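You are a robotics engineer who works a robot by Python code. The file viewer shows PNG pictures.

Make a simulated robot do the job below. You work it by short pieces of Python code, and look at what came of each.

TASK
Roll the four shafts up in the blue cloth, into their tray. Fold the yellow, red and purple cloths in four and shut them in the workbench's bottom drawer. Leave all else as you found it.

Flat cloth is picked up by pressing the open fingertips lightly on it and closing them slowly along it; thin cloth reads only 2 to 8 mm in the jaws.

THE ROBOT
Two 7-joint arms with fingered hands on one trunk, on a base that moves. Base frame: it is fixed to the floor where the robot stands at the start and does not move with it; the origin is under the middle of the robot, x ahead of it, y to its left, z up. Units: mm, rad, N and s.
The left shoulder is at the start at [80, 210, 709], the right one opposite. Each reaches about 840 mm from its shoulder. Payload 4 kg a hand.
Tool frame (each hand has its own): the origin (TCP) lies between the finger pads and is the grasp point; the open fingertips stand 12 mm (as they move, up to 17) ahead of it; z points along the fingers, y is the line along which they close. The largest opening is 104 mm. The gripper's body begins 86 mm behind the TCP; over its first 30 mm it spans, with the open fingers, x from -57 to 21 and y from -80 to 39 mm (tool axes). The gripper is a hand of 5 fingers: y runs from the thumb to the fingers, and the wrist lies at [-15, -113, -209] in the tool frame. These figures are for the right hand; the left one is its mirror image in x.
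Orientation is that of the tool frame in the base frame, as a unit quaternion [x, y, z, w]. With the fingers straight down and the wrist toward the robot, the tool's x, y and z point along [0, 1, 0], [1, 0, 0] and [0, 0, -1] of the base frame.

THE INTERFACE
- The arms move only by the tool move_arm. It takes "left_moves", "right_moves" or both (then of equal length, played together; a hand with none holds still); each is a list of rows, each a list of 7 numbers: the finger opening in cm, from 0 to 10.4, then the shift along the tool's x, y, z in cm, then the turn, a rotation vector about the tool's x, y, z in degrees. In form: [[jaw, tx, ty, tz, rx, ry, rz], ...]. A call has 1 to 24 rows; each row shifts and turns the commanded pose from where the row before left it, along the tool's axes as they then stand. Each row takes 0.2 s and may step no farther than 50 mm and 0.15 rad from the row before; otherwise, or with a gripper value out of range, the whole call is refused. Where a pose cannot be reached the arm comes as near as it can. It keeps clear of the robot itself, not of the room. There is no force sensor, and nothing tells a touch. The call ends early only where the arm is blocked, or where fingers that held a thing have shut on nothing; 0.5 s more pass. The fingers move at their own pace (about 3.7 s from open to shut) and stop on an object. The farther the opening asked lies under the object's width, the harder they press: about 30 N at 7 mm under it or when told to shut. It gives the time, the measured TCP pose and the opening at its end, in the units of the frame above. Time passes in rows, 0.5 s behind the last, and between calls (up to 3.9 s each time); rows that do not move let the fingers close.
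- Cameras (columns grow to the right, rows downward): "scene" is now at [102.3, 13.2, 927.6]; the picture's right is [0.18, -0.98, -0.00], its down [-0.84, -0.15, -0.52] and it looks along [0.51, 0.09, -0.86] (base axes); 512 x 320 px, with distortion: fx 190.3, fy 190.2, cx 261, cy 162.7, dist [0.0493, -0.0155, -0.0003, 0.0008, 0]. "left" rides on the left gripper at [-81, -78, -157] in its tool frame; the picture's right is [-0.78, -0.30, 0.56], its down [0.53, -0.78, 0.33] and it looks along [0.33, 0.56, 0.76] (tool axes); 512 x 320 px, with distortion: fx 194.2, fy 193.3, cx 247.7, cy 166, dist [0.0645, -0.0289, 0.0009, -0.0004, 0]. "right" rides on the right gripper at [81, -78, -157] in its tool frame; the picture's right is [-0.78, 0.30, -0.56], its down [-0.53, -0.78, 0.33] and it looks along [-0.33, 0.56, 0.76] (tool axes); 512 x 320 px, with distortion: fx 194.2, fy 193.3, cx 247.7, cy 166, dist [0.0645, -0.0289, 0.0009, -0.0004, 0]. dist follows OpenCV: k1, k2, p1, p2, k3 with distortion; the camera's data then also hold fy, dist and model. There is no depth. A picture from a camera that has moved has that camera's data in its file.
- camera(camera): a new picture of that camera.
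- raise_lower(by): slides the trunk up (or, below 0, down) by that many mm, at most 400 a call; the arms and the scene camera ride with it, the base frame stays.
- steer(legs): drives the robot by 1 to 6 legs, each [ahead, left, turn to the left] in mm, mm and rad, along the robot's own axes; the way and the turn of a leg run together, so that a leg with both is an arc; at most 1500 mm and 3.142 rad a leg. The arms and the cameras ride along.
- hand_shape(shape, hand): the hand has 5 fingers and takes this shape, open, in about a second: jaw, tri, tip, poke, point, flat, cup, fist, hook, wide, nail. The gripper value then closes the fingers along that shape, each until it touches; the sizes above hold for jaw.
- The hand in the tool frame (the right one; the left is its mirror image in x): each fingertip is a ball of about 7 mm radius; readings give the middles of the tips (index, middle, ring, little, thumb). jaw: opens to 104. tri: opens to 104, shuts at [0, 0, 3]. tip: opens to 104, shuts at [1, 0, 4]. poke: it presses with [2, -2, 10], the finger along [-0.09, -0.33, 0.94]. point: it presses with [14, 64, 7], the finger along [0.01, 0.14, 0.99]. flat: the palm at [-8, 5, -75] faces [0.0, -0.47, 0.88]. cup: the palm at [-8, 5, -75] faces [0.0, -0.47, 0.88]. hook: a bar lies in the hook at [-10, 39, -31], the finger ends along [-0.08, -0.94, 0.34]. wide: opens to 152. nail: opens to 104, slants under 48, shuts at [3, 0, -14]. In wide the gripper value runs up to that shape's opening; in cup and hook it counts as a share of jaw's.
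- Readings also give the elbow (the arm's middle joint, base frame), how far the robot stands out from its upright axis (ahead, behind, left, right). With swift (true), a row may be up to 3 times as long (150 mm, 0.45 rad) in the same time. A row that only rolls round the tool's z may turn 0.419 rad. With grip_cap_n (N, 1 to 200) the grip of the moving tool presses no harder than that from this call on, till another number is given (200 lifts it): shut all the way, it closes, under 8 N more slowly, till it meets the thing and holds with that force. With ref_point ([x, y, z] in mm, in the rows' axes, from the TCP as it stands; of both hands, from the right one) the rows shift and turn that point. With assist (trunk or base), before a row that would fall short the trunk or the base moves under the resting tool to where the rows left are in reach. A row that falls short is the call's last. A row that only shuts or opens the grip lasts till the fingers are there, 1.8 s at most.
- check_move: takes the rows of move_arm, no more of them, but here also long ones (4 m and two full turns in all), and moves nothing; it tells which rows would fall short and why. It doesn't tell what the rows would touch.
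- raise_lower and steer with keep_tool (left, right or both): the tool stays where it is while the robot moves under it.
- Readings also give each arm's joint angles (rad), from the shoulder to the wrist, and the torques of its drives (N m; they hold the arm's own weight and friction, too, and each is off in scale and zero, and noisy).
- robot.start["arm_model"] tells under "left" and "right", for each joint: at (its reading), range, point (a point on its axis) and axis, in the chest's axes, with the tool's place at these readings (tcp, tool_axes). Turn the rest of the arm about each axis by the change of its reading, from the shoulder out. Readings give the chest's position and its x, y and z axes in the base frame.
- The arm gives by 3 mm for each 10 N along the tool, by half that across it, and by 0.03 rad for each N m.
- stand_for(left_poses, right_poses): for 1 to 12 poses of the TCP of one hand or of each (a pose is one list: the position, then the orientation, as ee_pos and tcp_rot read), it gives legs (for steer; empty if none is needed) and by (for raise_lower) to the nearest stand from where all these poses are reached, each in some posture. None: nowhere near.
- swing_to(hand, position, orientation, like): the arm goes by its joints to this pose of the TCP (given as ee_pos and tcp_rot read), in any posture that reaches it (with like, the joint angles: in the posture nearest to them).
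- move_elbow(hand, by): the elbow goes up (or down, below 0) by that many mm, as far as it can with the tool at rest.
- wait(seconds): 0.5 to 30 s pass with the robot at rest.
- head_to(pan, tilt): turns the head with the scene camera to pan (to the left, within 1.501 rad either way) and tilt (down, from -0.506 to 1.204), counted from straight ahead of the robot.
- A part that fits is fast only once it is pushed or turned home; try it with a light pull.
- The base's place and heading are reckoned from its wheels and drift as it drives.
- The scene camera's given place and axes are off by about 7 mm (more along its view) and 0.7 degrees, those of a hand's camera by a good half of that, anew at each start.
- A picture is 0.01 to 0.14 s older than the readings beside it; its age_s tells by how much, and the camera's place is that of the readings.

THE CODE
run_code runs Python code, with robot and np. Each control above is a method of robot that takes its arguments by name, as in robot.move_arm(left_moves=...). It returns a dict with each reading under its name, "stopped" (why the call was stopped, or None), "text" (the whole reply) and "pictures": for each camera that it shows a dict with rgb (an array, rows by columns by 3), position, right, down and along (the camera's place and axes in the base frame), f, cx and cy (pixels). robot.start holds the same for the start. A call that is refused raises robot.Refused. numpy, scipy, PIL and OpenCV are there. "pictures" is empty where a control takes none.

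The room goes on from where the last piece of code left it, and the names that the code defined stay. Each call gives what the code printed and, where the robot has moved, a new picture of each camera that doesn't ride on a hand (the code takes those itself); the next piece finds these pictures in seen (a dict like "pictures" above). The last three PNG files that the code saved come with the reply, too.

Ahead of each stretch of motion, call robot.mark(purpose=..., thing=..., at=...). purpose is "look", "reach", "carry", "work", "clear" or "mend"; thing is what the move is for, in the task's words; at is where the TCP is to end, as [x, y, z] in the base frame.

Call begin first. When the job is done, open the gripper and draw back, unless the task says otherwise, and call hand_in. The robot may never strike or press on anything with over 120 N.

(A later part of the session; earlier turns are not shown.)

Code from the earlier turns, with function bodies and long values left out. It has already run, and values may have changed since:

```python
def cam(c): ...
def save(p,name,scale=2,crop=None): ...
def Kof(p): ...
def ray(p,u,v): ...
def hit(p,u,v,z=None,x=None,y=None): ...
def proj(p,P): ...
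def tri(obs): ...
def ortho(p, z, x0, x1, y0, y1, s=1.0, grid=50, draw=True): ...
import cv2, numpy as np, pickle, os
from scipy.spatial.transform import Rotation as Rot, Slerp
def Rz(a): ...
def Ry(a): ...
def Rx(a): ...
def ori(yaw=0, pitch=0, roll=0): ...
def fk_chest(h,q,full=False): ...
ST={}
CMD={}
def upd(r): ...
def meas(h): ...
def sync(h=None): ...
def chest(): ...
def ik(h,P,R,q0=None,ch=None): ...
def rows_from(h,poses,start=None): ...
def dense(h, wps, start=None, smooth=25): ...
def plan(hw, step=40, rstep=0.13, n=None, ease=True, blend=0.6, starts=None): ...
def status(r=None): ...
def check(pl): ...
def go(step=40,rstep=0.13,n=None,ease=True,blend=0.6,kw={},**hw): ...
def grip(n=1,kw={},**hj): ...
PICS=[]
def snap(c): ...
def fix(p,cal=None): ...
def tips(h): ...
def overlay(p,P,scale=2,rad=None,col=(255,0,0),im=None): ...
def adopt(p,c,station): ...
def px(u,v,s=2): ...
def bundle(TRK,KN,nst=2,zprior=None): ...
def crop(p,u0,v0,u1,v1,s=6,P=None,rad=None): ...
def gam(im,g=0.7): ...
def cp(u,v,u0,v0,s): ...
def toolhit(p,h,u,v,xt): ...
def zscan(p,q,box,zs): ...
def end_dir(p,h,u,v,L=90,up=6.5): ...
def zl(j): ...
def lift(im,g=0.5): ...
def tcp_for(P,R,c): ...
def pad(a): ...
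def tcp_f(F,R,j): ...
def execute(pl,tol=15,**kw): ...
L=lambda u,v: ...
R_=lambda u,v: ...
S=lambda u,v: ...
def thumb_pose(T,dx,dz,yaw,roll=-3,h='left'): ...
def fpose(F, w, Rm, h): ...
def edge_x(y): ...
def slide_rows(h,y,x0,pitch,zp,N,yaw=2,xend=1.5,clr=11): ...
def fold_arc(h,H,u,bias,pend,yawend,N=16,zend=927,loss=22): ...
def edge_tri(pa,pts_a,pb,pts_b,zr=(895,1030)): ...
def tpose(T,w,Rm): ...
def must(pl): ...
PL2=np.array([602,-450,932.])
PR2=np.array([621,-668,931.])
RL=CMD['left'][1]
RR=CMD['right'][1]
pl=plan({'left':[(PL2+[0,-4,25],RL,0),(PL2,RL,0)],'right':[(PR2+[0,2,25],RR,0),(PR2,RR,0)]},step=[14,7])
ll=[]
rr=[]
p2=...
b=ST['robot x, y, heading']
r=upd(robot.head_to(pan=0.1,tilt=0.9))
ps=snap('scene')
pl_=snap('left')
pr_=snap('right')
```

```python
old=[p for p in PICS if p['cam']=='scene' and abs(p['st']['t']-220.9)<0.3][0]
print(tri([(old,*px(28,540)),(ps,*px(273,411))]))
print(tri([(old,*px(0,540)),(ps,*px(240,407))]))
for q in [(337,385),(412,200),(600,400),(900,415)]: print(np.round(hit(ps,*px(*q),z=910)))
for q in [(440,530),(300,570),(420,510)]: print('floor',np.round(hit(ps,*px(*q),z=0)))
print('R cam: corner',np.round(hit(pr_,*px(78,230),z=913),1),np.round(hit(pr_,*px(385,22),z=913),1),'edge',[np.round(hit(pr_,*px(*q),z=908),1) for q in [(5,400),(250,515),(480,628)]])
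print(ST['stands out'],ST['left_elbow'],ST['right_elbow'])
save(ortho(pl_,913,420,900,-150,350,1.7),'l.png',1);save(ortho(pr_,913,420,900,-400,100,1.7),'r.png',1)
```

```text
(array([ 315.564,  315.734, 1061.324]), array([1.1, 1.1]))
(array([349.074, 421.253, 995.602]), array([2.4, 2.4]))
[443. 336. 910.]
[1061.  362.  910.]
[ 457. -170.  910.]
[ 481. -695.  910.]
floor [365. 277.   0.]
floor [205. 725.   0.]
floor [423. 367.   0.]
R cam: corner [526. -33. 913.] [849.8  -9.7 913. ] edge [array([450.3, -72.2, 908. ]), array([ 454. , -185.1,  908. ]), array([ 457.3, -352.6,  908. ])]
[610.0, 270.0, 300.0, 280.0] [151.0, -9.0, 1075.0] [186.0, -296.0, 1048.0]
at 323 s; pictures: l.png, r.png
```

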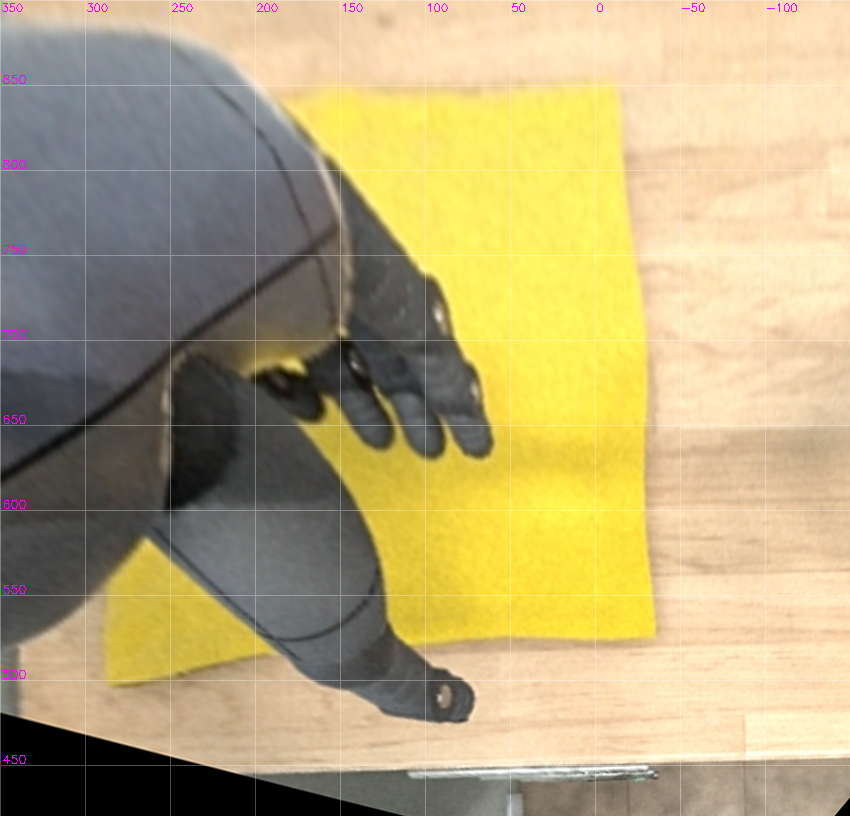

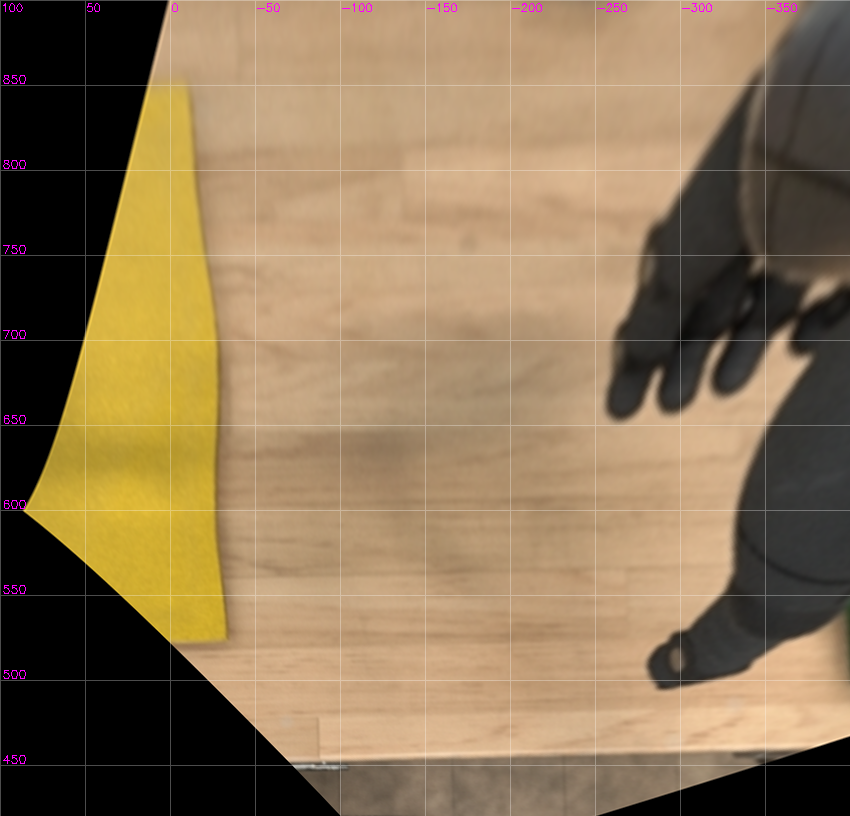

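```python
def edge_x(y): return 449.5-0.022*y
def path_info(pl):
    for h in pl:
        q=None;E=[];W=[]
        for P,Rm,j in pl[h]:
            q,e1,e2,pts=ik(h,P,Rm,q);E.append(pts[3]);W.append(pts[5])
        E=np.array(E);W=np.array(W);print(h,'elbow y',np.round([E[:,1].min(),E[:,1].max()]),'wrist y',np.round([W[:,1].min(),W[:,1].max()]),'wrist x',np.round([W[:,0].min(),W[:,0].max()]),np.round(q,2))
FL0=np.array([540,243,916.5]);FR0=np.array([560,11,915.5])
FL1=np.array([edge_x(133)+58,133,916.5]);FR1=np.array([edge_x(-100)+58,-100,915.5])
RL0=ori(5,3,-2);RR0=ori(3,3,1);RL1=ori(1,2,-2);RR1=ori(1,2,1)
pa=plan({'left':[fpose(FL0+[0,-12,45],62,RL0,'left'),fpose(FL0+[0,0,12],62,RL0,'left'),fpose(FL0,62,RL0,'left')],
         'right':[fpose(FR0+[0,-12,45],62,RR0,'right'),fpose(FR0+[0,0,12],62,RR0,'right'),fpose(FR0,62,RR0,'right')]},step=[42,20,7],blend=0.4)
pb=plan({'left':[fpose(FL1,62,RL1,'left')],'right':[fpose(FR1,62,RR1,'right')]},step=16,starts={h:pa[h][-1] for h in pa})
pl={h:pa[h]+pb[h] for h in pa}
path_info(pl);must(pl)
robot.mark(purpose='reach',thing='yellow cloth',at=[502,240,921])
execute(pa)
robot.mark(purpose='work',thing='yellow cloth',at=[467,133,921])
execute(pb)
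print(ST['left_elbow'],ST['stands out'])
ps=snap('scene');pl_=snap('left');pr_=snap('right')
save(ortho(ps,913,400,900,-250,350,1.6),'s.png',1);save(ortho(pl_,913,400,900,-250,350,1.6),'l.png',1);save(ortho(pr_,913,400,900,-250,350,1.6),'r.png',1)
print(np.round(tips('left'),1),np.round(tips('right'),1))
```

```text
left elbow y [-5. 81.] wrist y [ 72. 253.] wrist x [360. 402.] [-1.14  0.19  1.34  1.81 -0.03 -1.26 -0.21]
right elbow y [-292. -227.] wrist y [-224.  -15.] wrist x [366. 421.] [-0.21  0.23 -0.37  1.63 -0.23 -1.32  0.57]
20 rows; every row is in reach
left fingertips at the last pose, as now bent (base frame): [[514.0, 127.0, 917.0], [513.0, 144.0, 916.0], [513.0, 161.0, 919.0], [512.0, 175.0, 933.0], [419.0, 131.0, 921.0]]
right fingertips at the last pose, as now bent (base frame): [[518.0, -95.0, 915.0], [518.0, -112.0, 915.0], [519.0, -129.0, 919.0], [517.0, -143.0, 932.0], [423.0, -102.0, 920.0]]
t=325.3 | L [502.6 241.1 925.5] w=61.6 err [0.5 1.3 3. ] 0.6deg | R [522.3  10.  924.8] w=61.6 err [0.3 1.1 3.3] 0.6deg 
t=327.5 | L [467.9 134.3 925.1] w=63.4 err [1.5 1.8 3.3] 1.1deg | R [472.4 -98.4 924.6] w=62.6 err [0.8 2.3 3.8] 1.0deg 
[84.0, 84.0, 1032.0] [540.0, 270.0, 300.0, 290.0]
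[[506.2 129.1 920.1]
 [506.1 146.  919.4]
 [506.8 163.4 924.2]
 [506.8 178.9 935.2]
 [428.8 133.1 922.6]] [[ 509.1  -91.4  919.7]
 [ 510.2 -107.7  919.2]
 [ 512.1 -124.5  923. ]
 [ 513.8 -140.5  935.3]
 [ 434.   -99.9  922. ]]
at 327 s; pictures: scene, s.png, l.png, r.png
```

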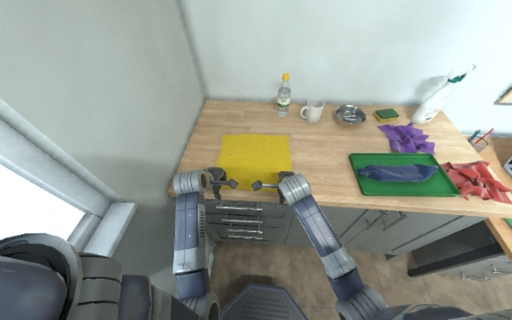

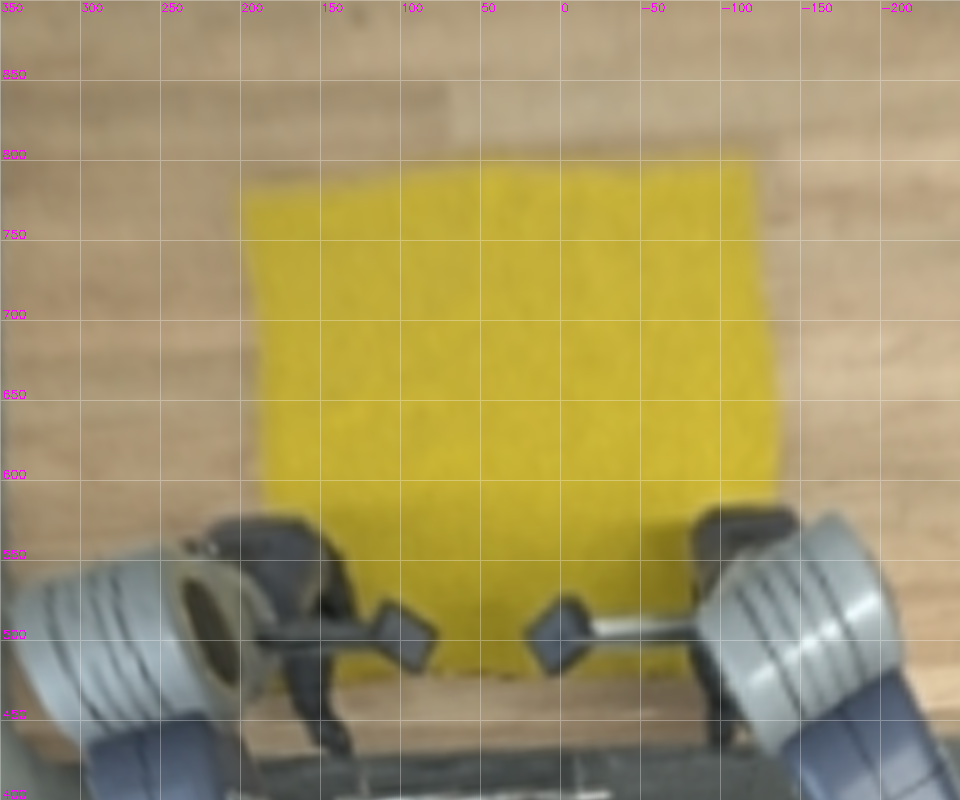

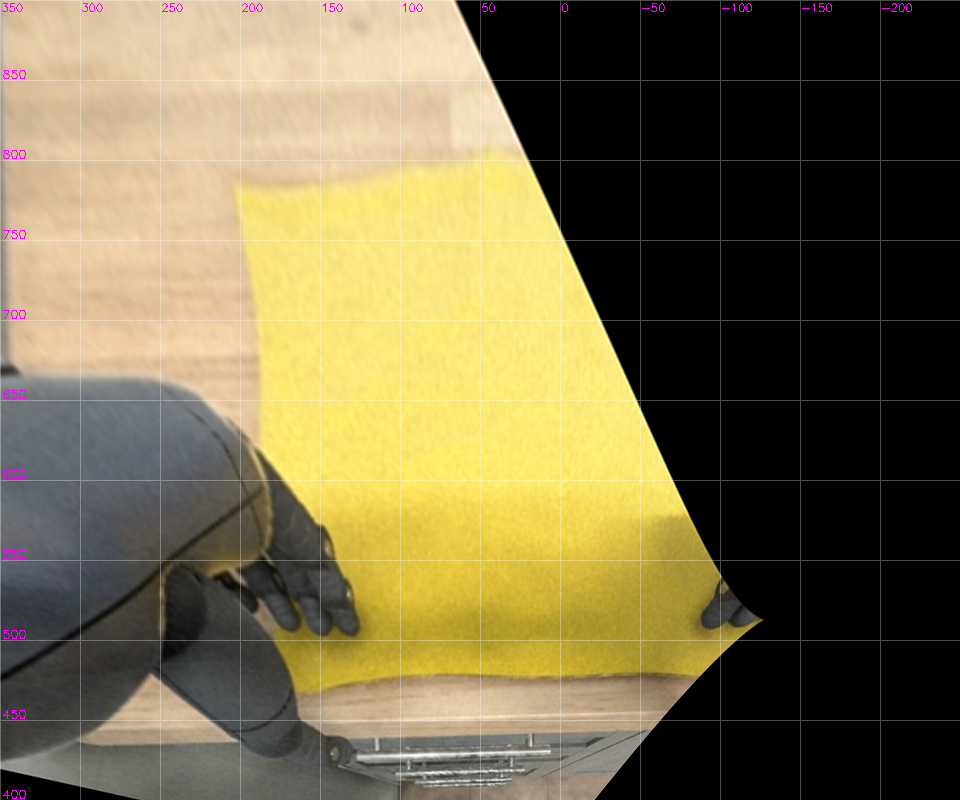

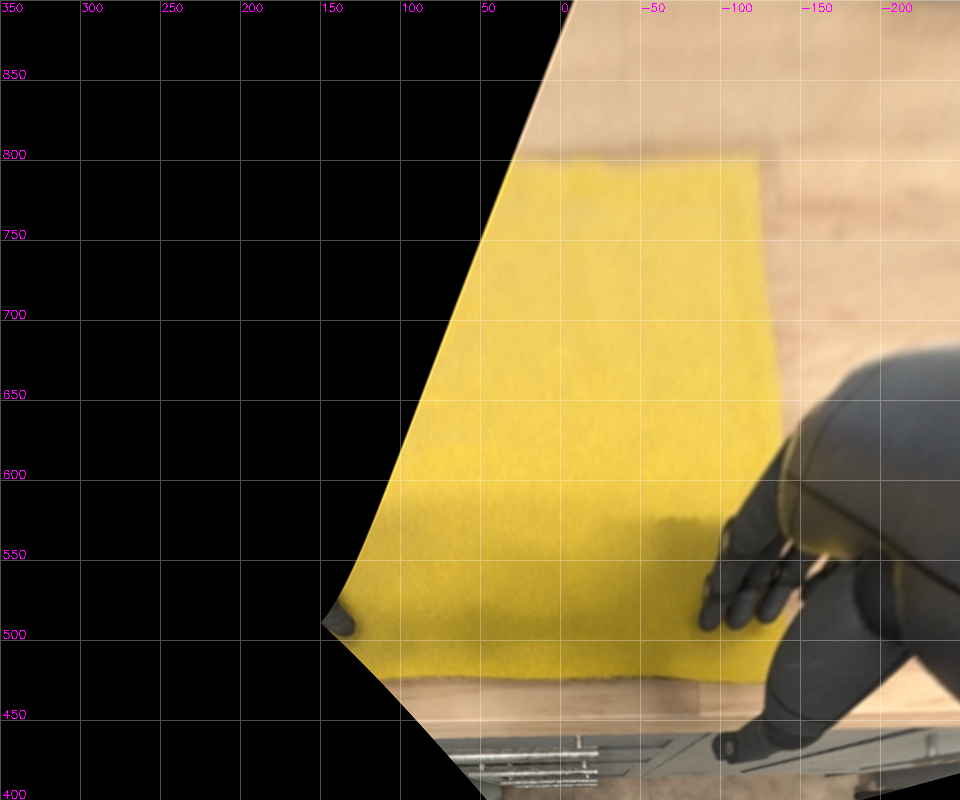

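```python
def slide_off(h,y,a0,zp,yaw=1,roll=0,p0=2,p1=-38,n1=5,n2=10,amid=38,aend=1.5,y1=None):
    out=[];ex=edge_x(y)
    for k in range(1,n1+n2+1):
        if k<=n1: t=k/n1;a=a0+(amid-a0)*t;p=p0+(p1-p0)*t;clr=18-2*t
        else: t=(k-n1)/n2;a=amid+(aend-amid)*t;p=p1;clr=16-4.5*t
        Rm=ori(yaw,p,roll);w=max((a+clr)/np.cos(np.radians(p))/np.cos(np.radians(yaw))-15.5,0)
        P,_,j=fpose([ex+a,y,zp],w,Rm,h);out.append((P,Rm,0.0 if j<1.2 else j))
    P,Rm,_=out[-1]
    return out+[(P+[-0.5,0,1.5],Rm,0.0),(P+[-1,0,3.5],Rm,0.0),(P+[-1,0,6],Rm,0.0)]
pl={'left':slide_off('left',133,58,916.5,roll=-2),'right':slide_off('right',-100,58,916.0,roll=1)}
print([round(float(o[2]),1) for o in pl['left']]);path_info(pl)
try: execute(must(pl),grip_cap_n=20)
except RuntimeError as e: print(e)
print(ST['left_elbow'],ST['stands out'])
ps=snap('scene');pl_=snap('left');pr_=snap('right')
save(ortho(ps,913,380,880,-250,350,1.6),'s.png',1);save(pl_,'l.png');save(pr_,'r.png')
print(np.round(tips('left'),1),np.round(tips('right'),1))
```

```text
[5.7, 5.4, 5.2, 5.2, 5.3, 4.8, 4.3, 3.7, 3.2, 2.7, 2.2, 1.7, 0.0, 0.0, 0.0, 0.0, 0.0, 0.0]
left elbow y [142. 251.] wrist y [151. 153.] wrist x [220. 330.] [-0.15 -0.48  0.13  1.8  -0.97 -0.02  1.07]
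right elbow y [-312. -284.] wrist y [-123. -122.] wrist x [226. 336.] [-0.26 -0.24 -0.44  1.64 -1.44 -0.65  1.49]
18 rows; every row is in reach
left fingertips at the last pose, as now bent (base frame): [[472.0, 127.0, 940.0], [471.0, 144.0, 940.0], [470.0, 161.0, 944.0], [463.0, 176.0, 953.0], [410.0, 132.0, 894.0]]
right fingertips at the last pose, as now bent (base frame): [[475.0, -94.0, 940.0], [476.0, -111.0, 940.0], [475.0, -128.0, 944.0], [469.0, -144.0, 953.0], [415.0, -102.0, 894.0]]
t=332.7 | L [438.6 132.3 920.3] w=0.0 err [ 0.1 -0.7 -0.5] 0.2deg | R [ 443.1 -100.   920. ] w=0.0 err [-0.5  0.2 -0.3] 0.2deg 
[-76.0, 156.0, 1072.0] [470.0, 270.0, 280.0, 310.0]
[[448.3 124.6 924.2]
 [446.  142.2 920.5]
 [440.3 159.9 920.6]
 [435.2 174.8 930.9]
 [437.9 130.2 916. ]] [[ 447.1  -87.1  919.6]
 [ 451.9 -111.4  920.7]
 [ 443.8 -128.2  919.4]
 [ 438.7 -143.4  930.6]
 [ 442.3 -100.1  915.3]]
at 333 s; pictures: scene, s.png, l.png, r.png
```

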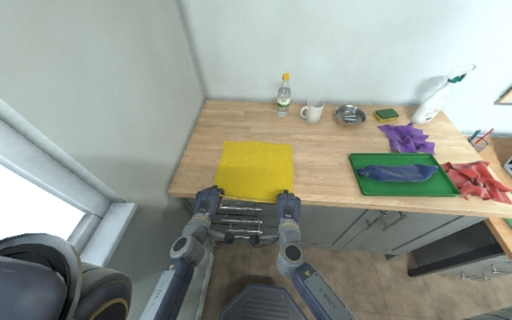

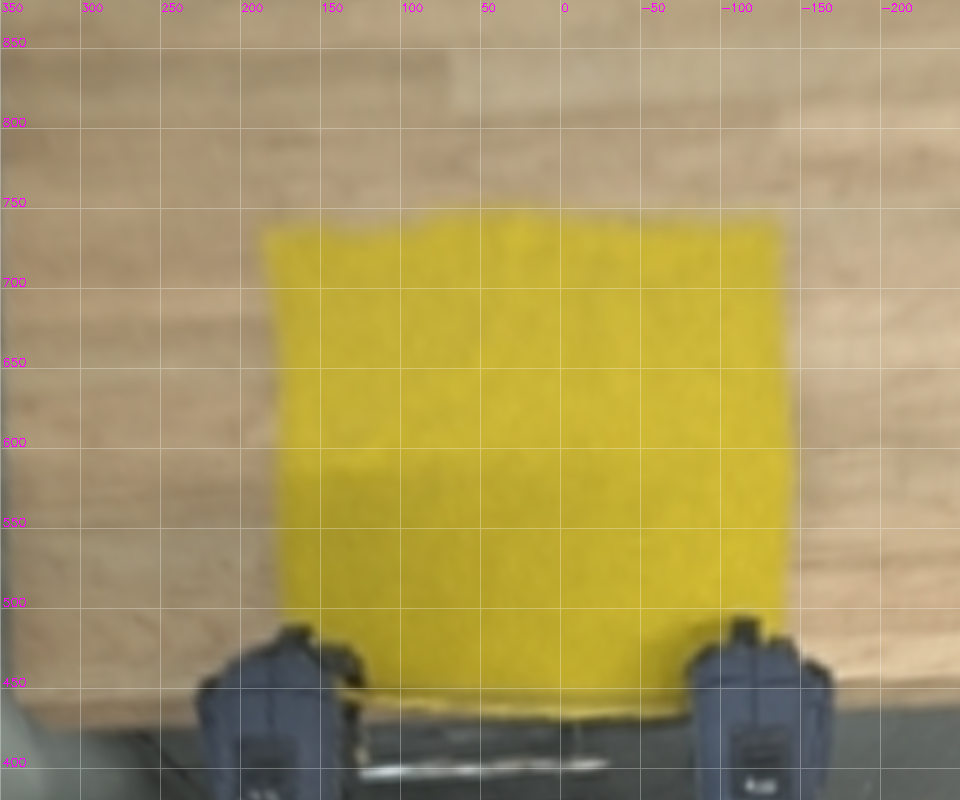

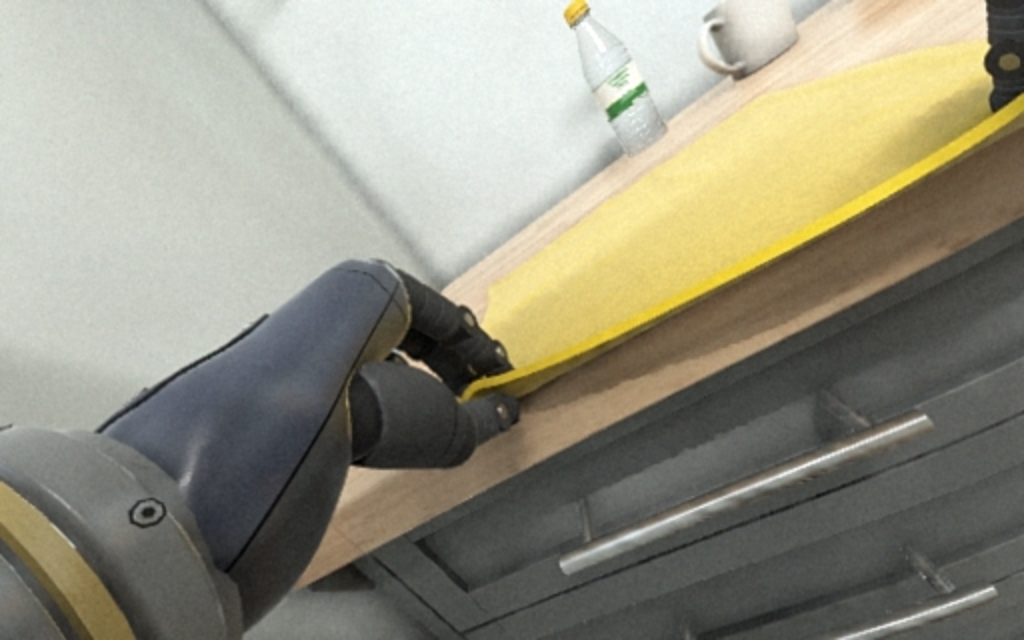

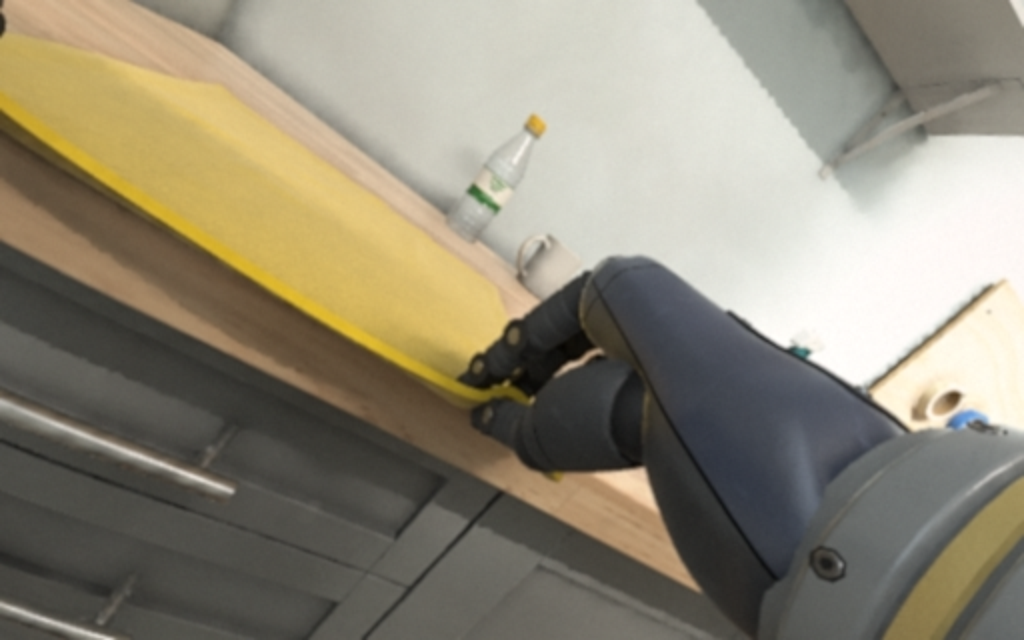

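```python
def arc_rows(h,Pend,Rend,H,N,jaw=0.0,t1=1.0):
    P0,R0=CMD[h];Pend=np.array(Pend,float);sl_=Slerp([0,1],Rot.from_matrix([R0,Rend]))
    ws=np.r_[0.55,np.ones(N-2),0.55];ts=np.cumsum(ws)/ws.sum()*t1;out=[]
    for t in ts:
        th=np.pi*t;s=0.55*(1-np.cos(th))/2+0.45*t
        P=P0+(Pend-P0)*s;P[2]+=H*np.sin(th)
        out.append((P,sl_(min(t,1)).as_matrix(),jaw))
    return out
EL=[712,141,927];ER=[716,-95,927]
pl={'left':arc_rows('left',EL,ori(1,-8,0),118,14,t1=0.92),'right':arc_rows('right',ER,ori(1,-8,0),118,14,t1=0.92)}
path_info(pl);must(pl)
robot.mark(purpose='work',thing='yellow cloth',at=EL)
try: execute(pl)
except RuntimeError as e: print(e)
ps=snap('scene');pl_=snap('left');pr_=snap('right')
save(ortho(ps,913,480,880,-250,350,1.6),'s.png',1);save(pl_,'l.png');save(pr_,'r.png')
```

```text
left elbow y [208. 274.] wrist y [152. 227.] wrist x [228. 392.] [-1.84 -0.69  1.47  1.51  0.42 -1.34  0.69]
right elbow y [-311. -243.] wrist y [-122. -113.] wrist x [233. 555.] [-0.22  0.84 -0.31  0.78 -0.17 -0.85  0.56]
14 rows; every row is in reach
left fingertips at the last pose, as now bent (base frame): [[711.0, 133.0, 954.0], [707.0, 152.0, 953.0], [702.0, 169.0, 956.0], [701.0, 183.0, 968.0], [698.0, 139.0, 953.0]]
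right fingertips at the last pose, as now bent (base frame): [[707.0, -83.0, 952.0], [712.0, -107.0, 952.0], [704.0, -123.0, 955.0], [704.0, -139.0, 968.0], [700.0, -96.0, 952.0]]
t=336.9 | L [700.7 140.7 956. ] w=0.0 err [ 0.9  0.1 -0.1] 0.2deg | R [704.3 -94.1 956.1] w=0.0 err [0.5 1.1 0.1] 0.2deg
at 337 s; pictures: scene, s.png, l.png, r.png
```

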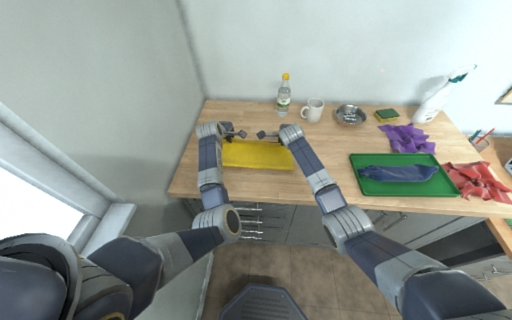

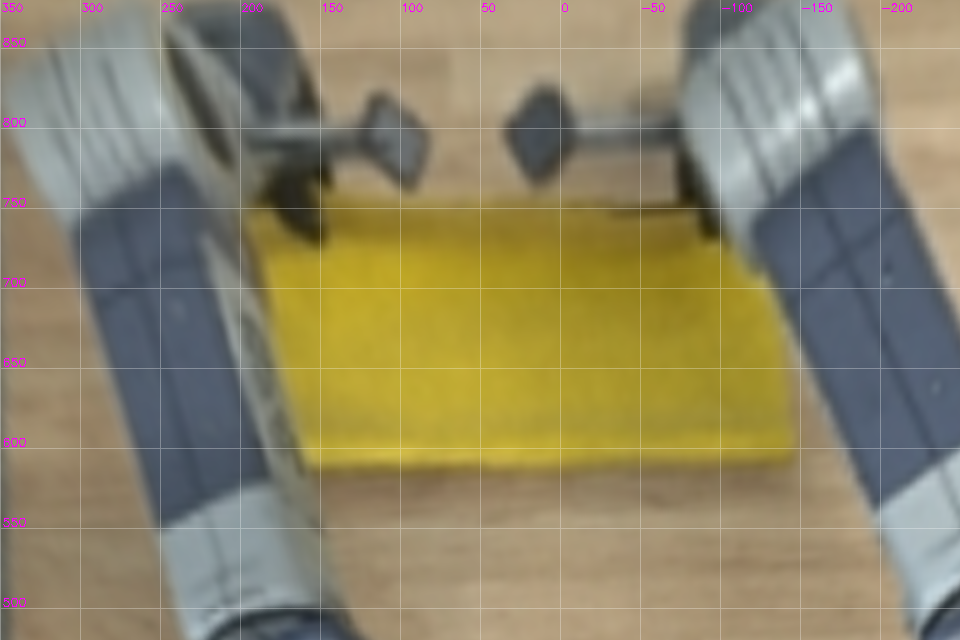

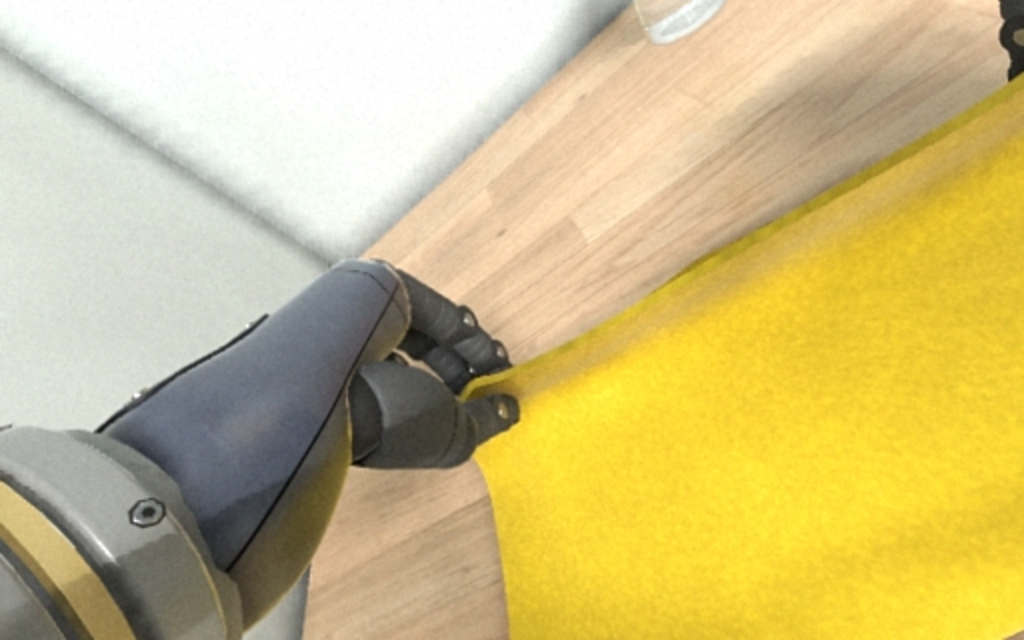

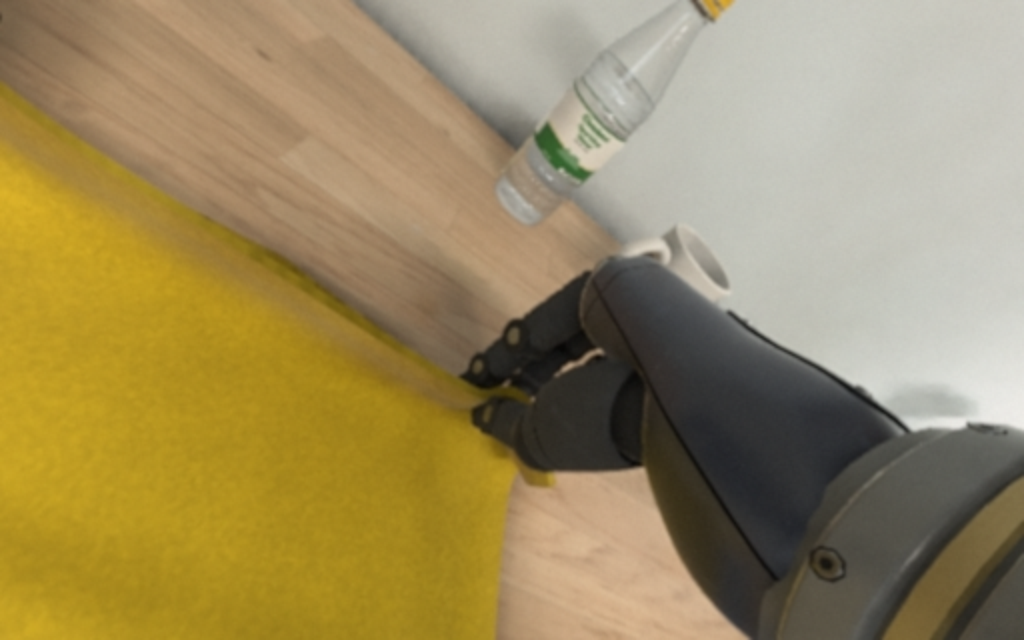

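```python
print([np.round(hit(pr_,*px(*q),z=914),1) for q in [(280,258),(330,293),(380,328),(555,485)]])
print([np.round(hit(pl_,*px(*q),z=914),1) for q in [(690,268),(800,205)]])
print(tri([(pl_,*px(850,182)),(pr_,*px(120,160))]))
save(lift(crop(pr_,80,90,300,260,4.5),0.6),'r.png',1)
save(ortho(pl_,914,560,820,-150,300,2),'l.png',1);save(lift(ortho(pr_,914,560,820,-250,200,2),0.7),'s.png',1)
```

```text
[array([743.6,  27.6, 914. ]), array([741.3,  -1.6, 914. ]), array([738.9, -33.5, 914. ]), array([ 707.5, -173.9,  914. ])]
[array([745.1,  30.6, 914. ]), array([743.6, -22.6, 914. ])]
(array([ 645.811,   23.455, 1034.973]), array([0.4, 0.4]))
at 337 s; pictures: r.png, l.png, s.png
```

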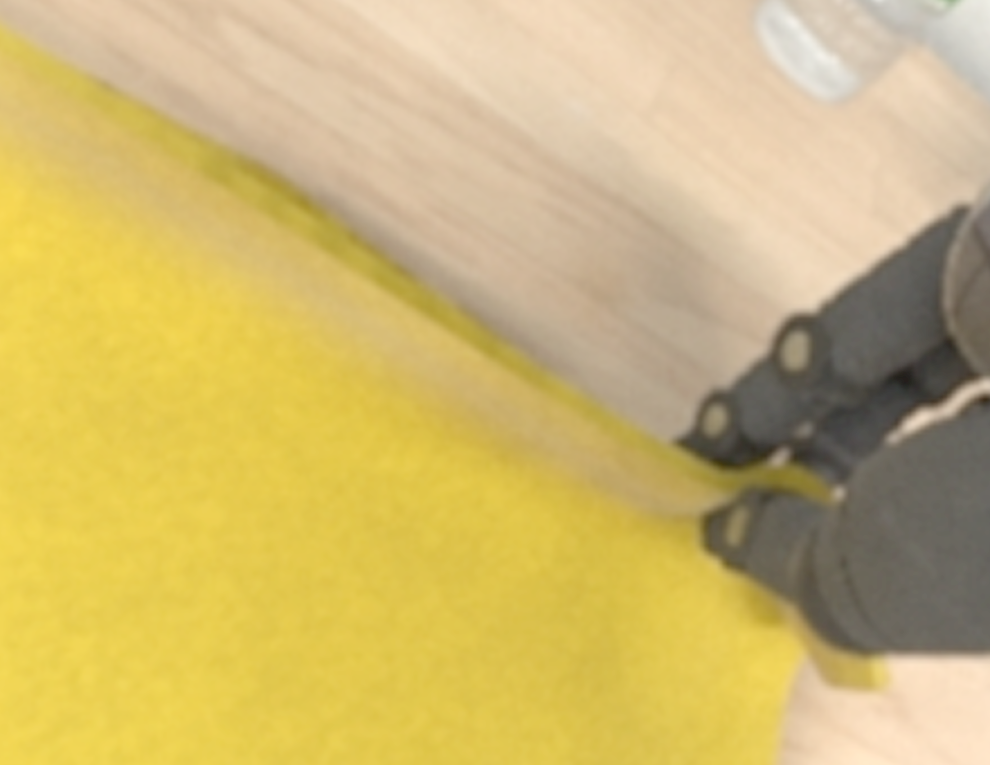

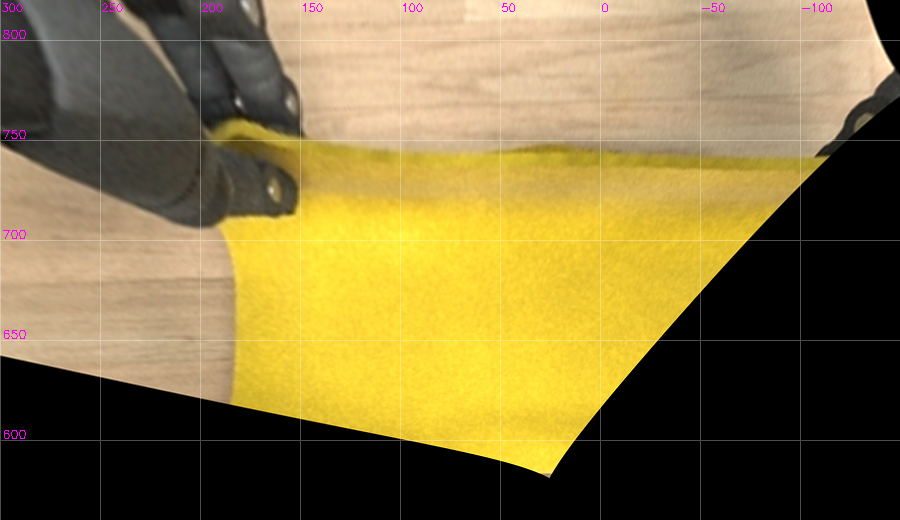

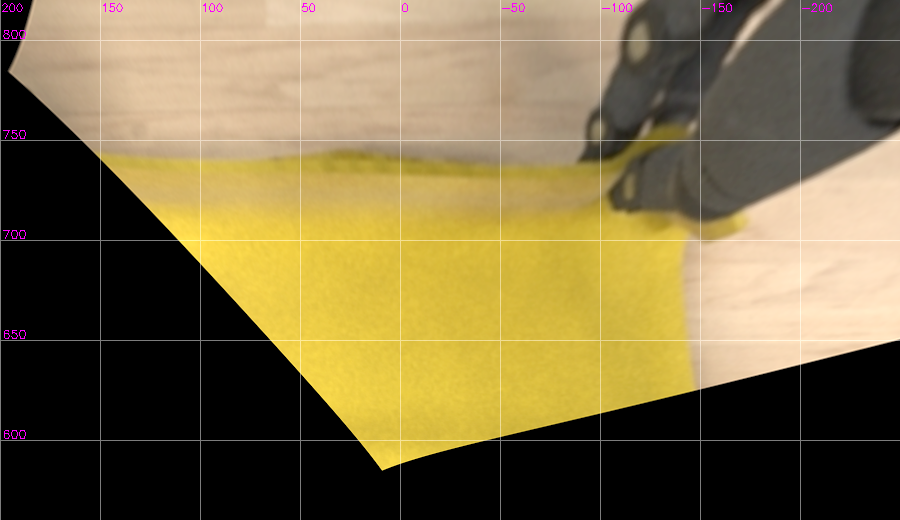

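```python
def release_rows(h,P,Rm,stroke=8,wend=30,n=5,up=3):
    # thumb stays (or strokes ahead), fingers open away
    T=P+Rm@np.array([0,-8.5,3.4]);d=Rm[:,1].copy();d[2]=0;d/=np.linalg.norm(d);out=[]
    for k in range(1,n+1):
        t=k/n;out.append(tpose(T+d*stroke*t+[0,0,up*t],12+(wend-12)*(k-1)/(n-1),Rm))
    return out
Re=ori(1,-6,0)
pl=plan({'left':[([714,141,927],Re,0)],'right':[([718,-95,927],Re,0)]},n=3)
for h in pl: pl[h]+=release_rows(h,pl[h][-1][0],Re)
F0=np.array([660,147,917.5]);Ra=ori(-65,6,-2)
p2=plan({'left':[(pl['left'][-1][0]+[0,0,35],Re,3.5),fpose(F0+[0,0,45],40,Ra,'left')],
         'right':[(pl['right'][-1][0]+[0,0,35],Re,3.5),([560,-260,1000],ori(35,-12),4.5)]},step=[14,35],starts={h:pl[h][-1] for h in pl})
for h in pl: pl[h]+=p2[h]
path_info(pl);must(pl)
try: execute(pl)
except RuntimeError as e: print(e)
ps=snap('scene');pl_=snap('left');pr_=snap('right')
save(ortho(ps,915,480,880,-250,350,1.6),'s.png',1);save(ortho(pl_,915,480,880,-250,350,1.6),'l.png',1);save(pr_,'r.png')
```

```text
left elbow y [ 67. 156.] wrist y [154. 263.] wrist x [557. 631.] [ 0.11  1.15  0.56  0.43  0.04 -1.5  -1.49]
right elbow y [-324. -220.] wrist y [-361. -112.] wrist x [442. 606.] [ 0.37  0.42 -0.21  1.56  0.66 -1.32 -0.71]
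21 rows; every row is in reach
left fingertips at the last pose, as now bent (base frame): [[646.0, 159.0, 964.0], [661.0, 170.0, 964.0], [675.0, 181.0, 968.0], [690.0, 185.0, 979.0], [646.0, 173.0, 967.0]]
right fingertips at the last pose, as now bent (base frame): [[555.0, -248.0, 996.0], [572.0, -265.0, 996.0], [575.0, -283.0, 1000.0], [584.0, -296.0, 1012.0], [558.0, -262.0, 996.0]]
t=341.7 | L [650.7 170.9 968.6] w=39.2 err [ 1.9 -0.4 -0.7] 0.1deg | R [ 559.9 -259.7  999.2] w=44.6 err [-0.1  0.3 -0.8] 0.2deg
at 342 s; pictures: scene, s.png, l.png, r.png
```

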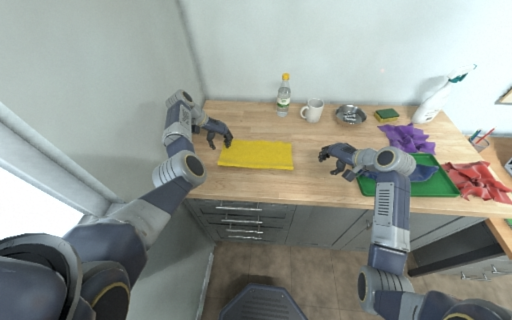

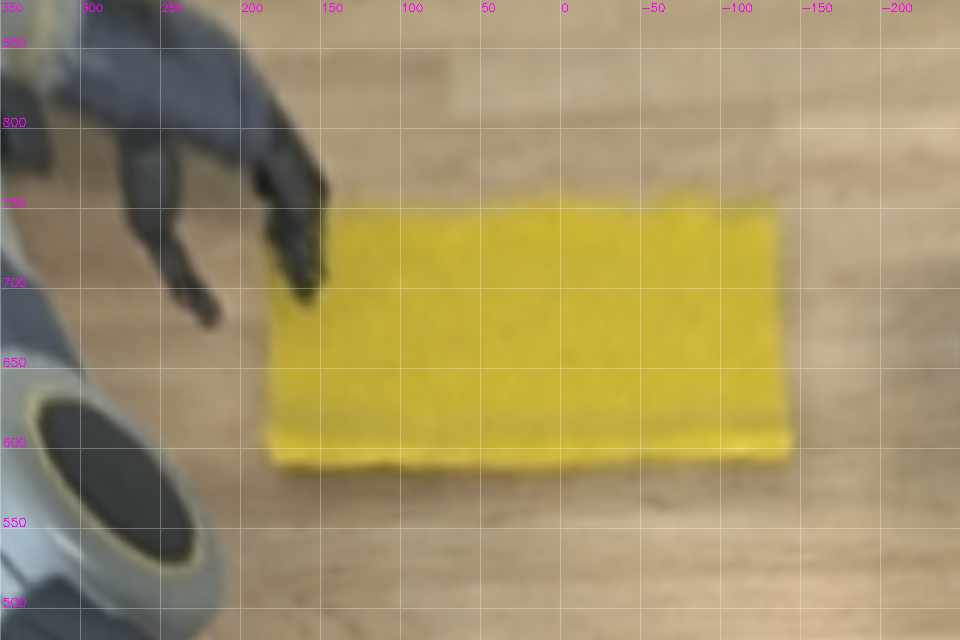

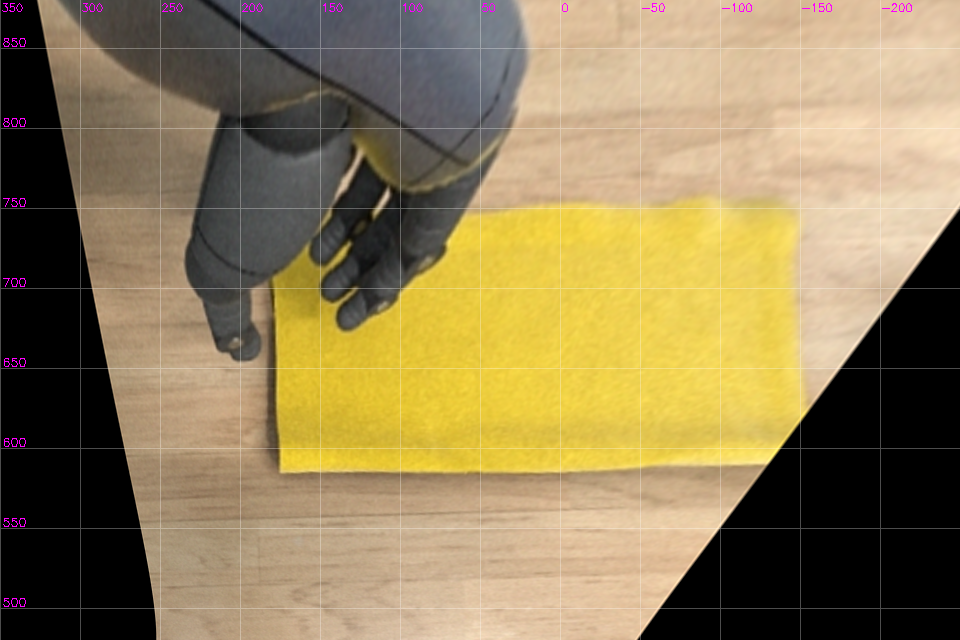

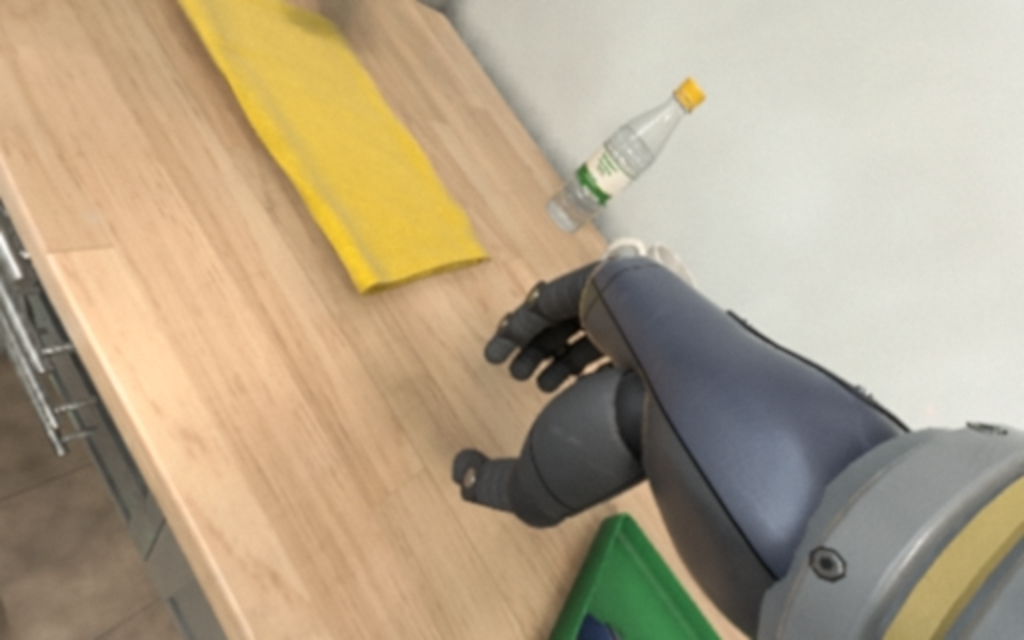

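```python
def swing_rows(h,F0,piv,a_tot,xend,yaw0,yaw1,w0,w1,N=16,pitch=6,roll=0):
    F0=np.array(F0,float);piv=np.array([piv[0],piv[1],F0[2]],float);r0=F0-piv
    ws=np.r_[0.5,np.ones(N-2),0.6];ts=np.cumsum(ws)/ws.sum();out=[]
    e=piv+Rz(a_tot)@r0;k=(piv[0]-xend)/(piv[0]-e[0])
    for t in ts:
        F=piv+Rz(a_tot*t)@r0*(1+(k-1)*t)
        out.append(fpose(F,w0+(w1-w0)*t,ori(yaw0+(yaw1-yaw0)*t,pitch,roll),h))
    return out
F0=np.array([662,141,917.5])
ll=[fpose(F0+[0,0,dz],42,Ra,'left') for dz in (30,14,5,0)]+swing_rows('left',F0,(666,-55),90,edge_x(-58)+40,-65,12,42,46,roll=-2)
pl={'left':ll};path_info(pl);must(pl)
robot.mark(purpose='work',thing='yellow cloth',at=[461,-65,924])
try: execute(pl)
except RuntimeError as e: print(e)
ps=snap('scene');pl_=snap('left');pr_=snap('right')
save(ortho(ps,915,400,850,-300,200,1.8),'s.png',1);save(ortho(pl_,915,400,850,-300,200,1.8),'l.png',1);save(pr_,'r.png')
print(np.round(tips('left'),1))
```

```text
left elbow y [ 56. 167.] wrist y [-62. 258.] wrist x [367. 632.] [-1.1   0.34  0.63  1.58 -0.51 -1.4   0.65]
20 rows; every row is in reach
left fingertips at the last pose, as now bent (base frame): [[490.0, -65.0, 918.0], [486.0, -49.0, 917.0], [483.0, -32.0, 921.0], [483.0, -17.0, 932.0], [436.0, -71.0, 924.0]]
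t=346.1 | L [464.7 -65.4 928.7] w=45.7 err [ 3.  -0.8  4.1] 1.2deg | R [ 559.7 -260.4  999.5] w=44.6 err [-0.3 -0.4 -0.5] 0.1deg 
[[494.9 -64.8 922.4]
 [491.2 -48.5 921.2]
 [488.6 -31.2 925. ]
 [488.5 -16.6 937.3]
 [434.9 -71.4 929.1]]
at 346 s; pictures: scene, s.png, l.png, r.png
```

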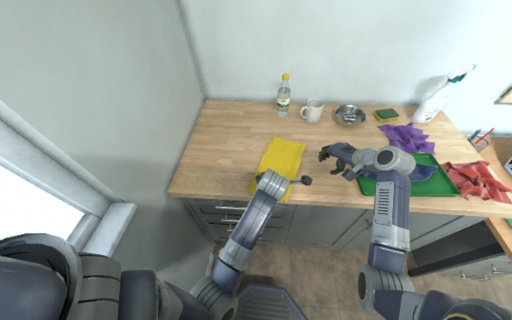

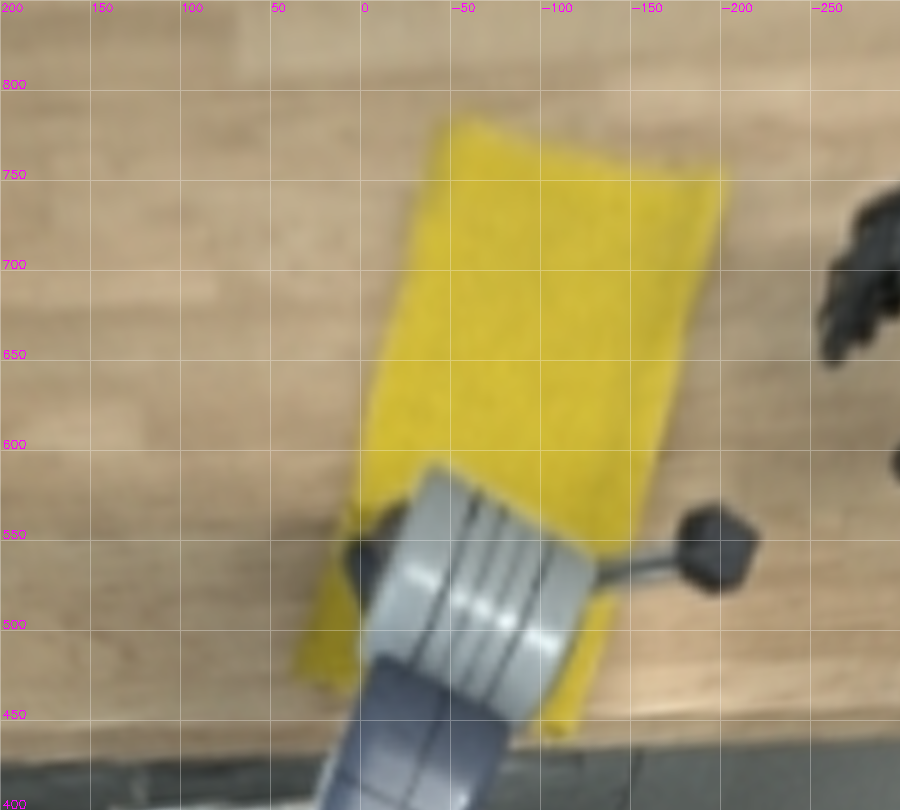

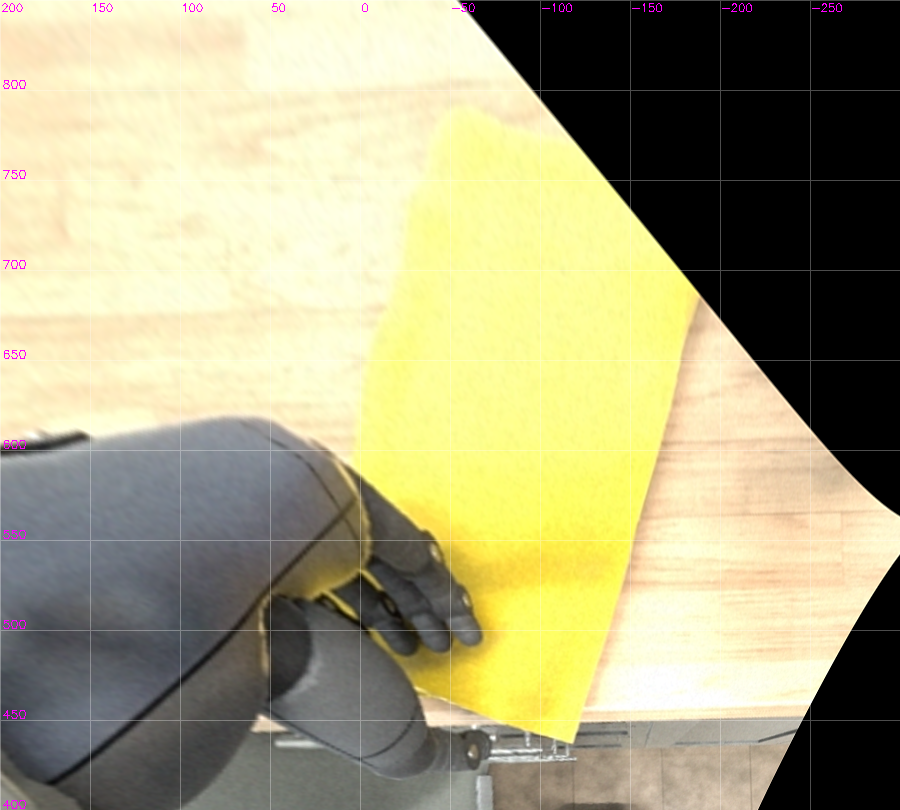

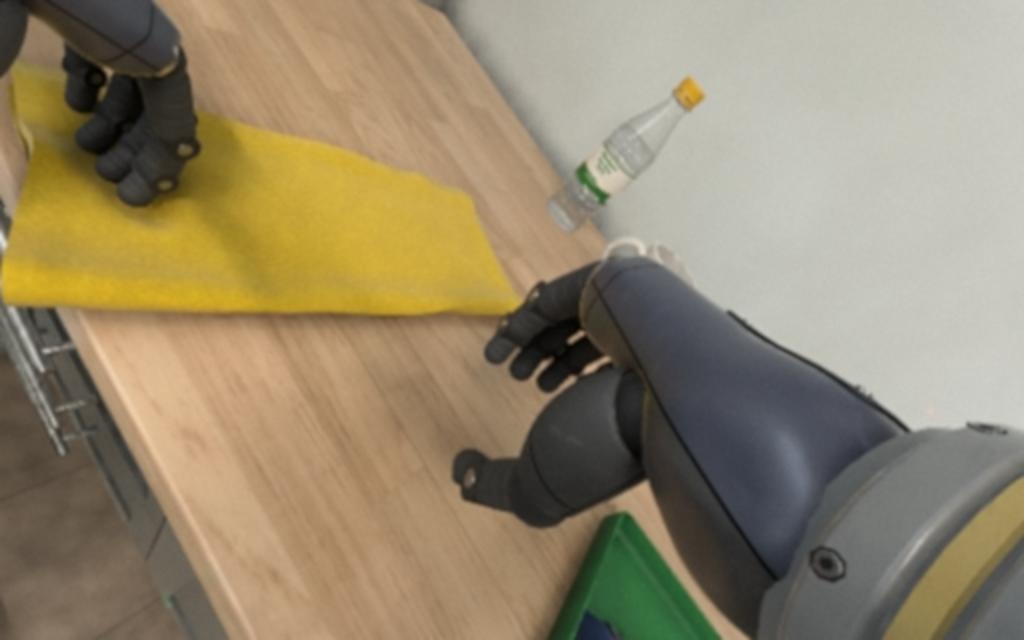

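```python
yy=-56;a0=40
ll=[fpose([edge_x(yy)+a0,yy,z],w,ori(yw,p,-2),'left') for z,w,yw,p in [(924,46,10,6),(928,46,2,3),(928,46,-6,-3),(923,47,-12,-9),(917.5,48,-12,-14)]]
ll+=slide_off('left',yy,a0,917.5,yaw=-12,roll=-2,p0=-14,p1=-38,n1=3,n2=9,amid=34)
pl={'left':ll};print([round(float(o[2]),1) for o in ll]);path_info(pl);must(pl)
try: execute(pl,grip_cap_n=20)
except RuntimeError as e: print(e)
ps=snap('scene');pl_=snap('left');pr_=snap('right')
save(ortho(ps,917,400,850,-300,200,1.8),'s.png',1);save(pl_,'l.png');save(ortho(pr_,917,400,850,-300,200,1.8),'r.png',1)
print(np.round(tips('left'),1))
```

```text
[4.6, 4.6, 4.6, 4.7, 4.8, 4.6, 4.7, 4.9, 4.4, 3.9, 3.3, 2.8, 2.3, 1.7, 1.2, 0.0, 0.0, 0.0, 0.0, 0.0]
left elbow y [ 54. 228.] wrist y [-55.  17.] wrist x [234. 368.] [-1.07 -0.3   0.28  1.69 -1.26 -0.55  1.5 ]
20 rows; every row is in reach
left fingertips at the last pose, as now bent (base frame): [[468.0, -66.0, 937.0], [472.0, -49.0, 936.0], [473.0, -32.0, 939.0], [472.0, -17.0, 950.0], [423.0, -50.0, 900.0]]
Traceback (most recent call last):
  File "code131", line 5, in <module>
    try: execute(pl,grip_cap_n=20)
         ~~~~~~~^^^^^^^^^^^^^^^^^^
  File "code80", line 6, in execute
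    r=upd(robot.move_arm(**a,**kw))
          ~~~~~~~~~~~~~~^^^^^^^^^^
Refused: row 3 steps farther than a row can; nothing moved
at 346 s; pictures: scene
```

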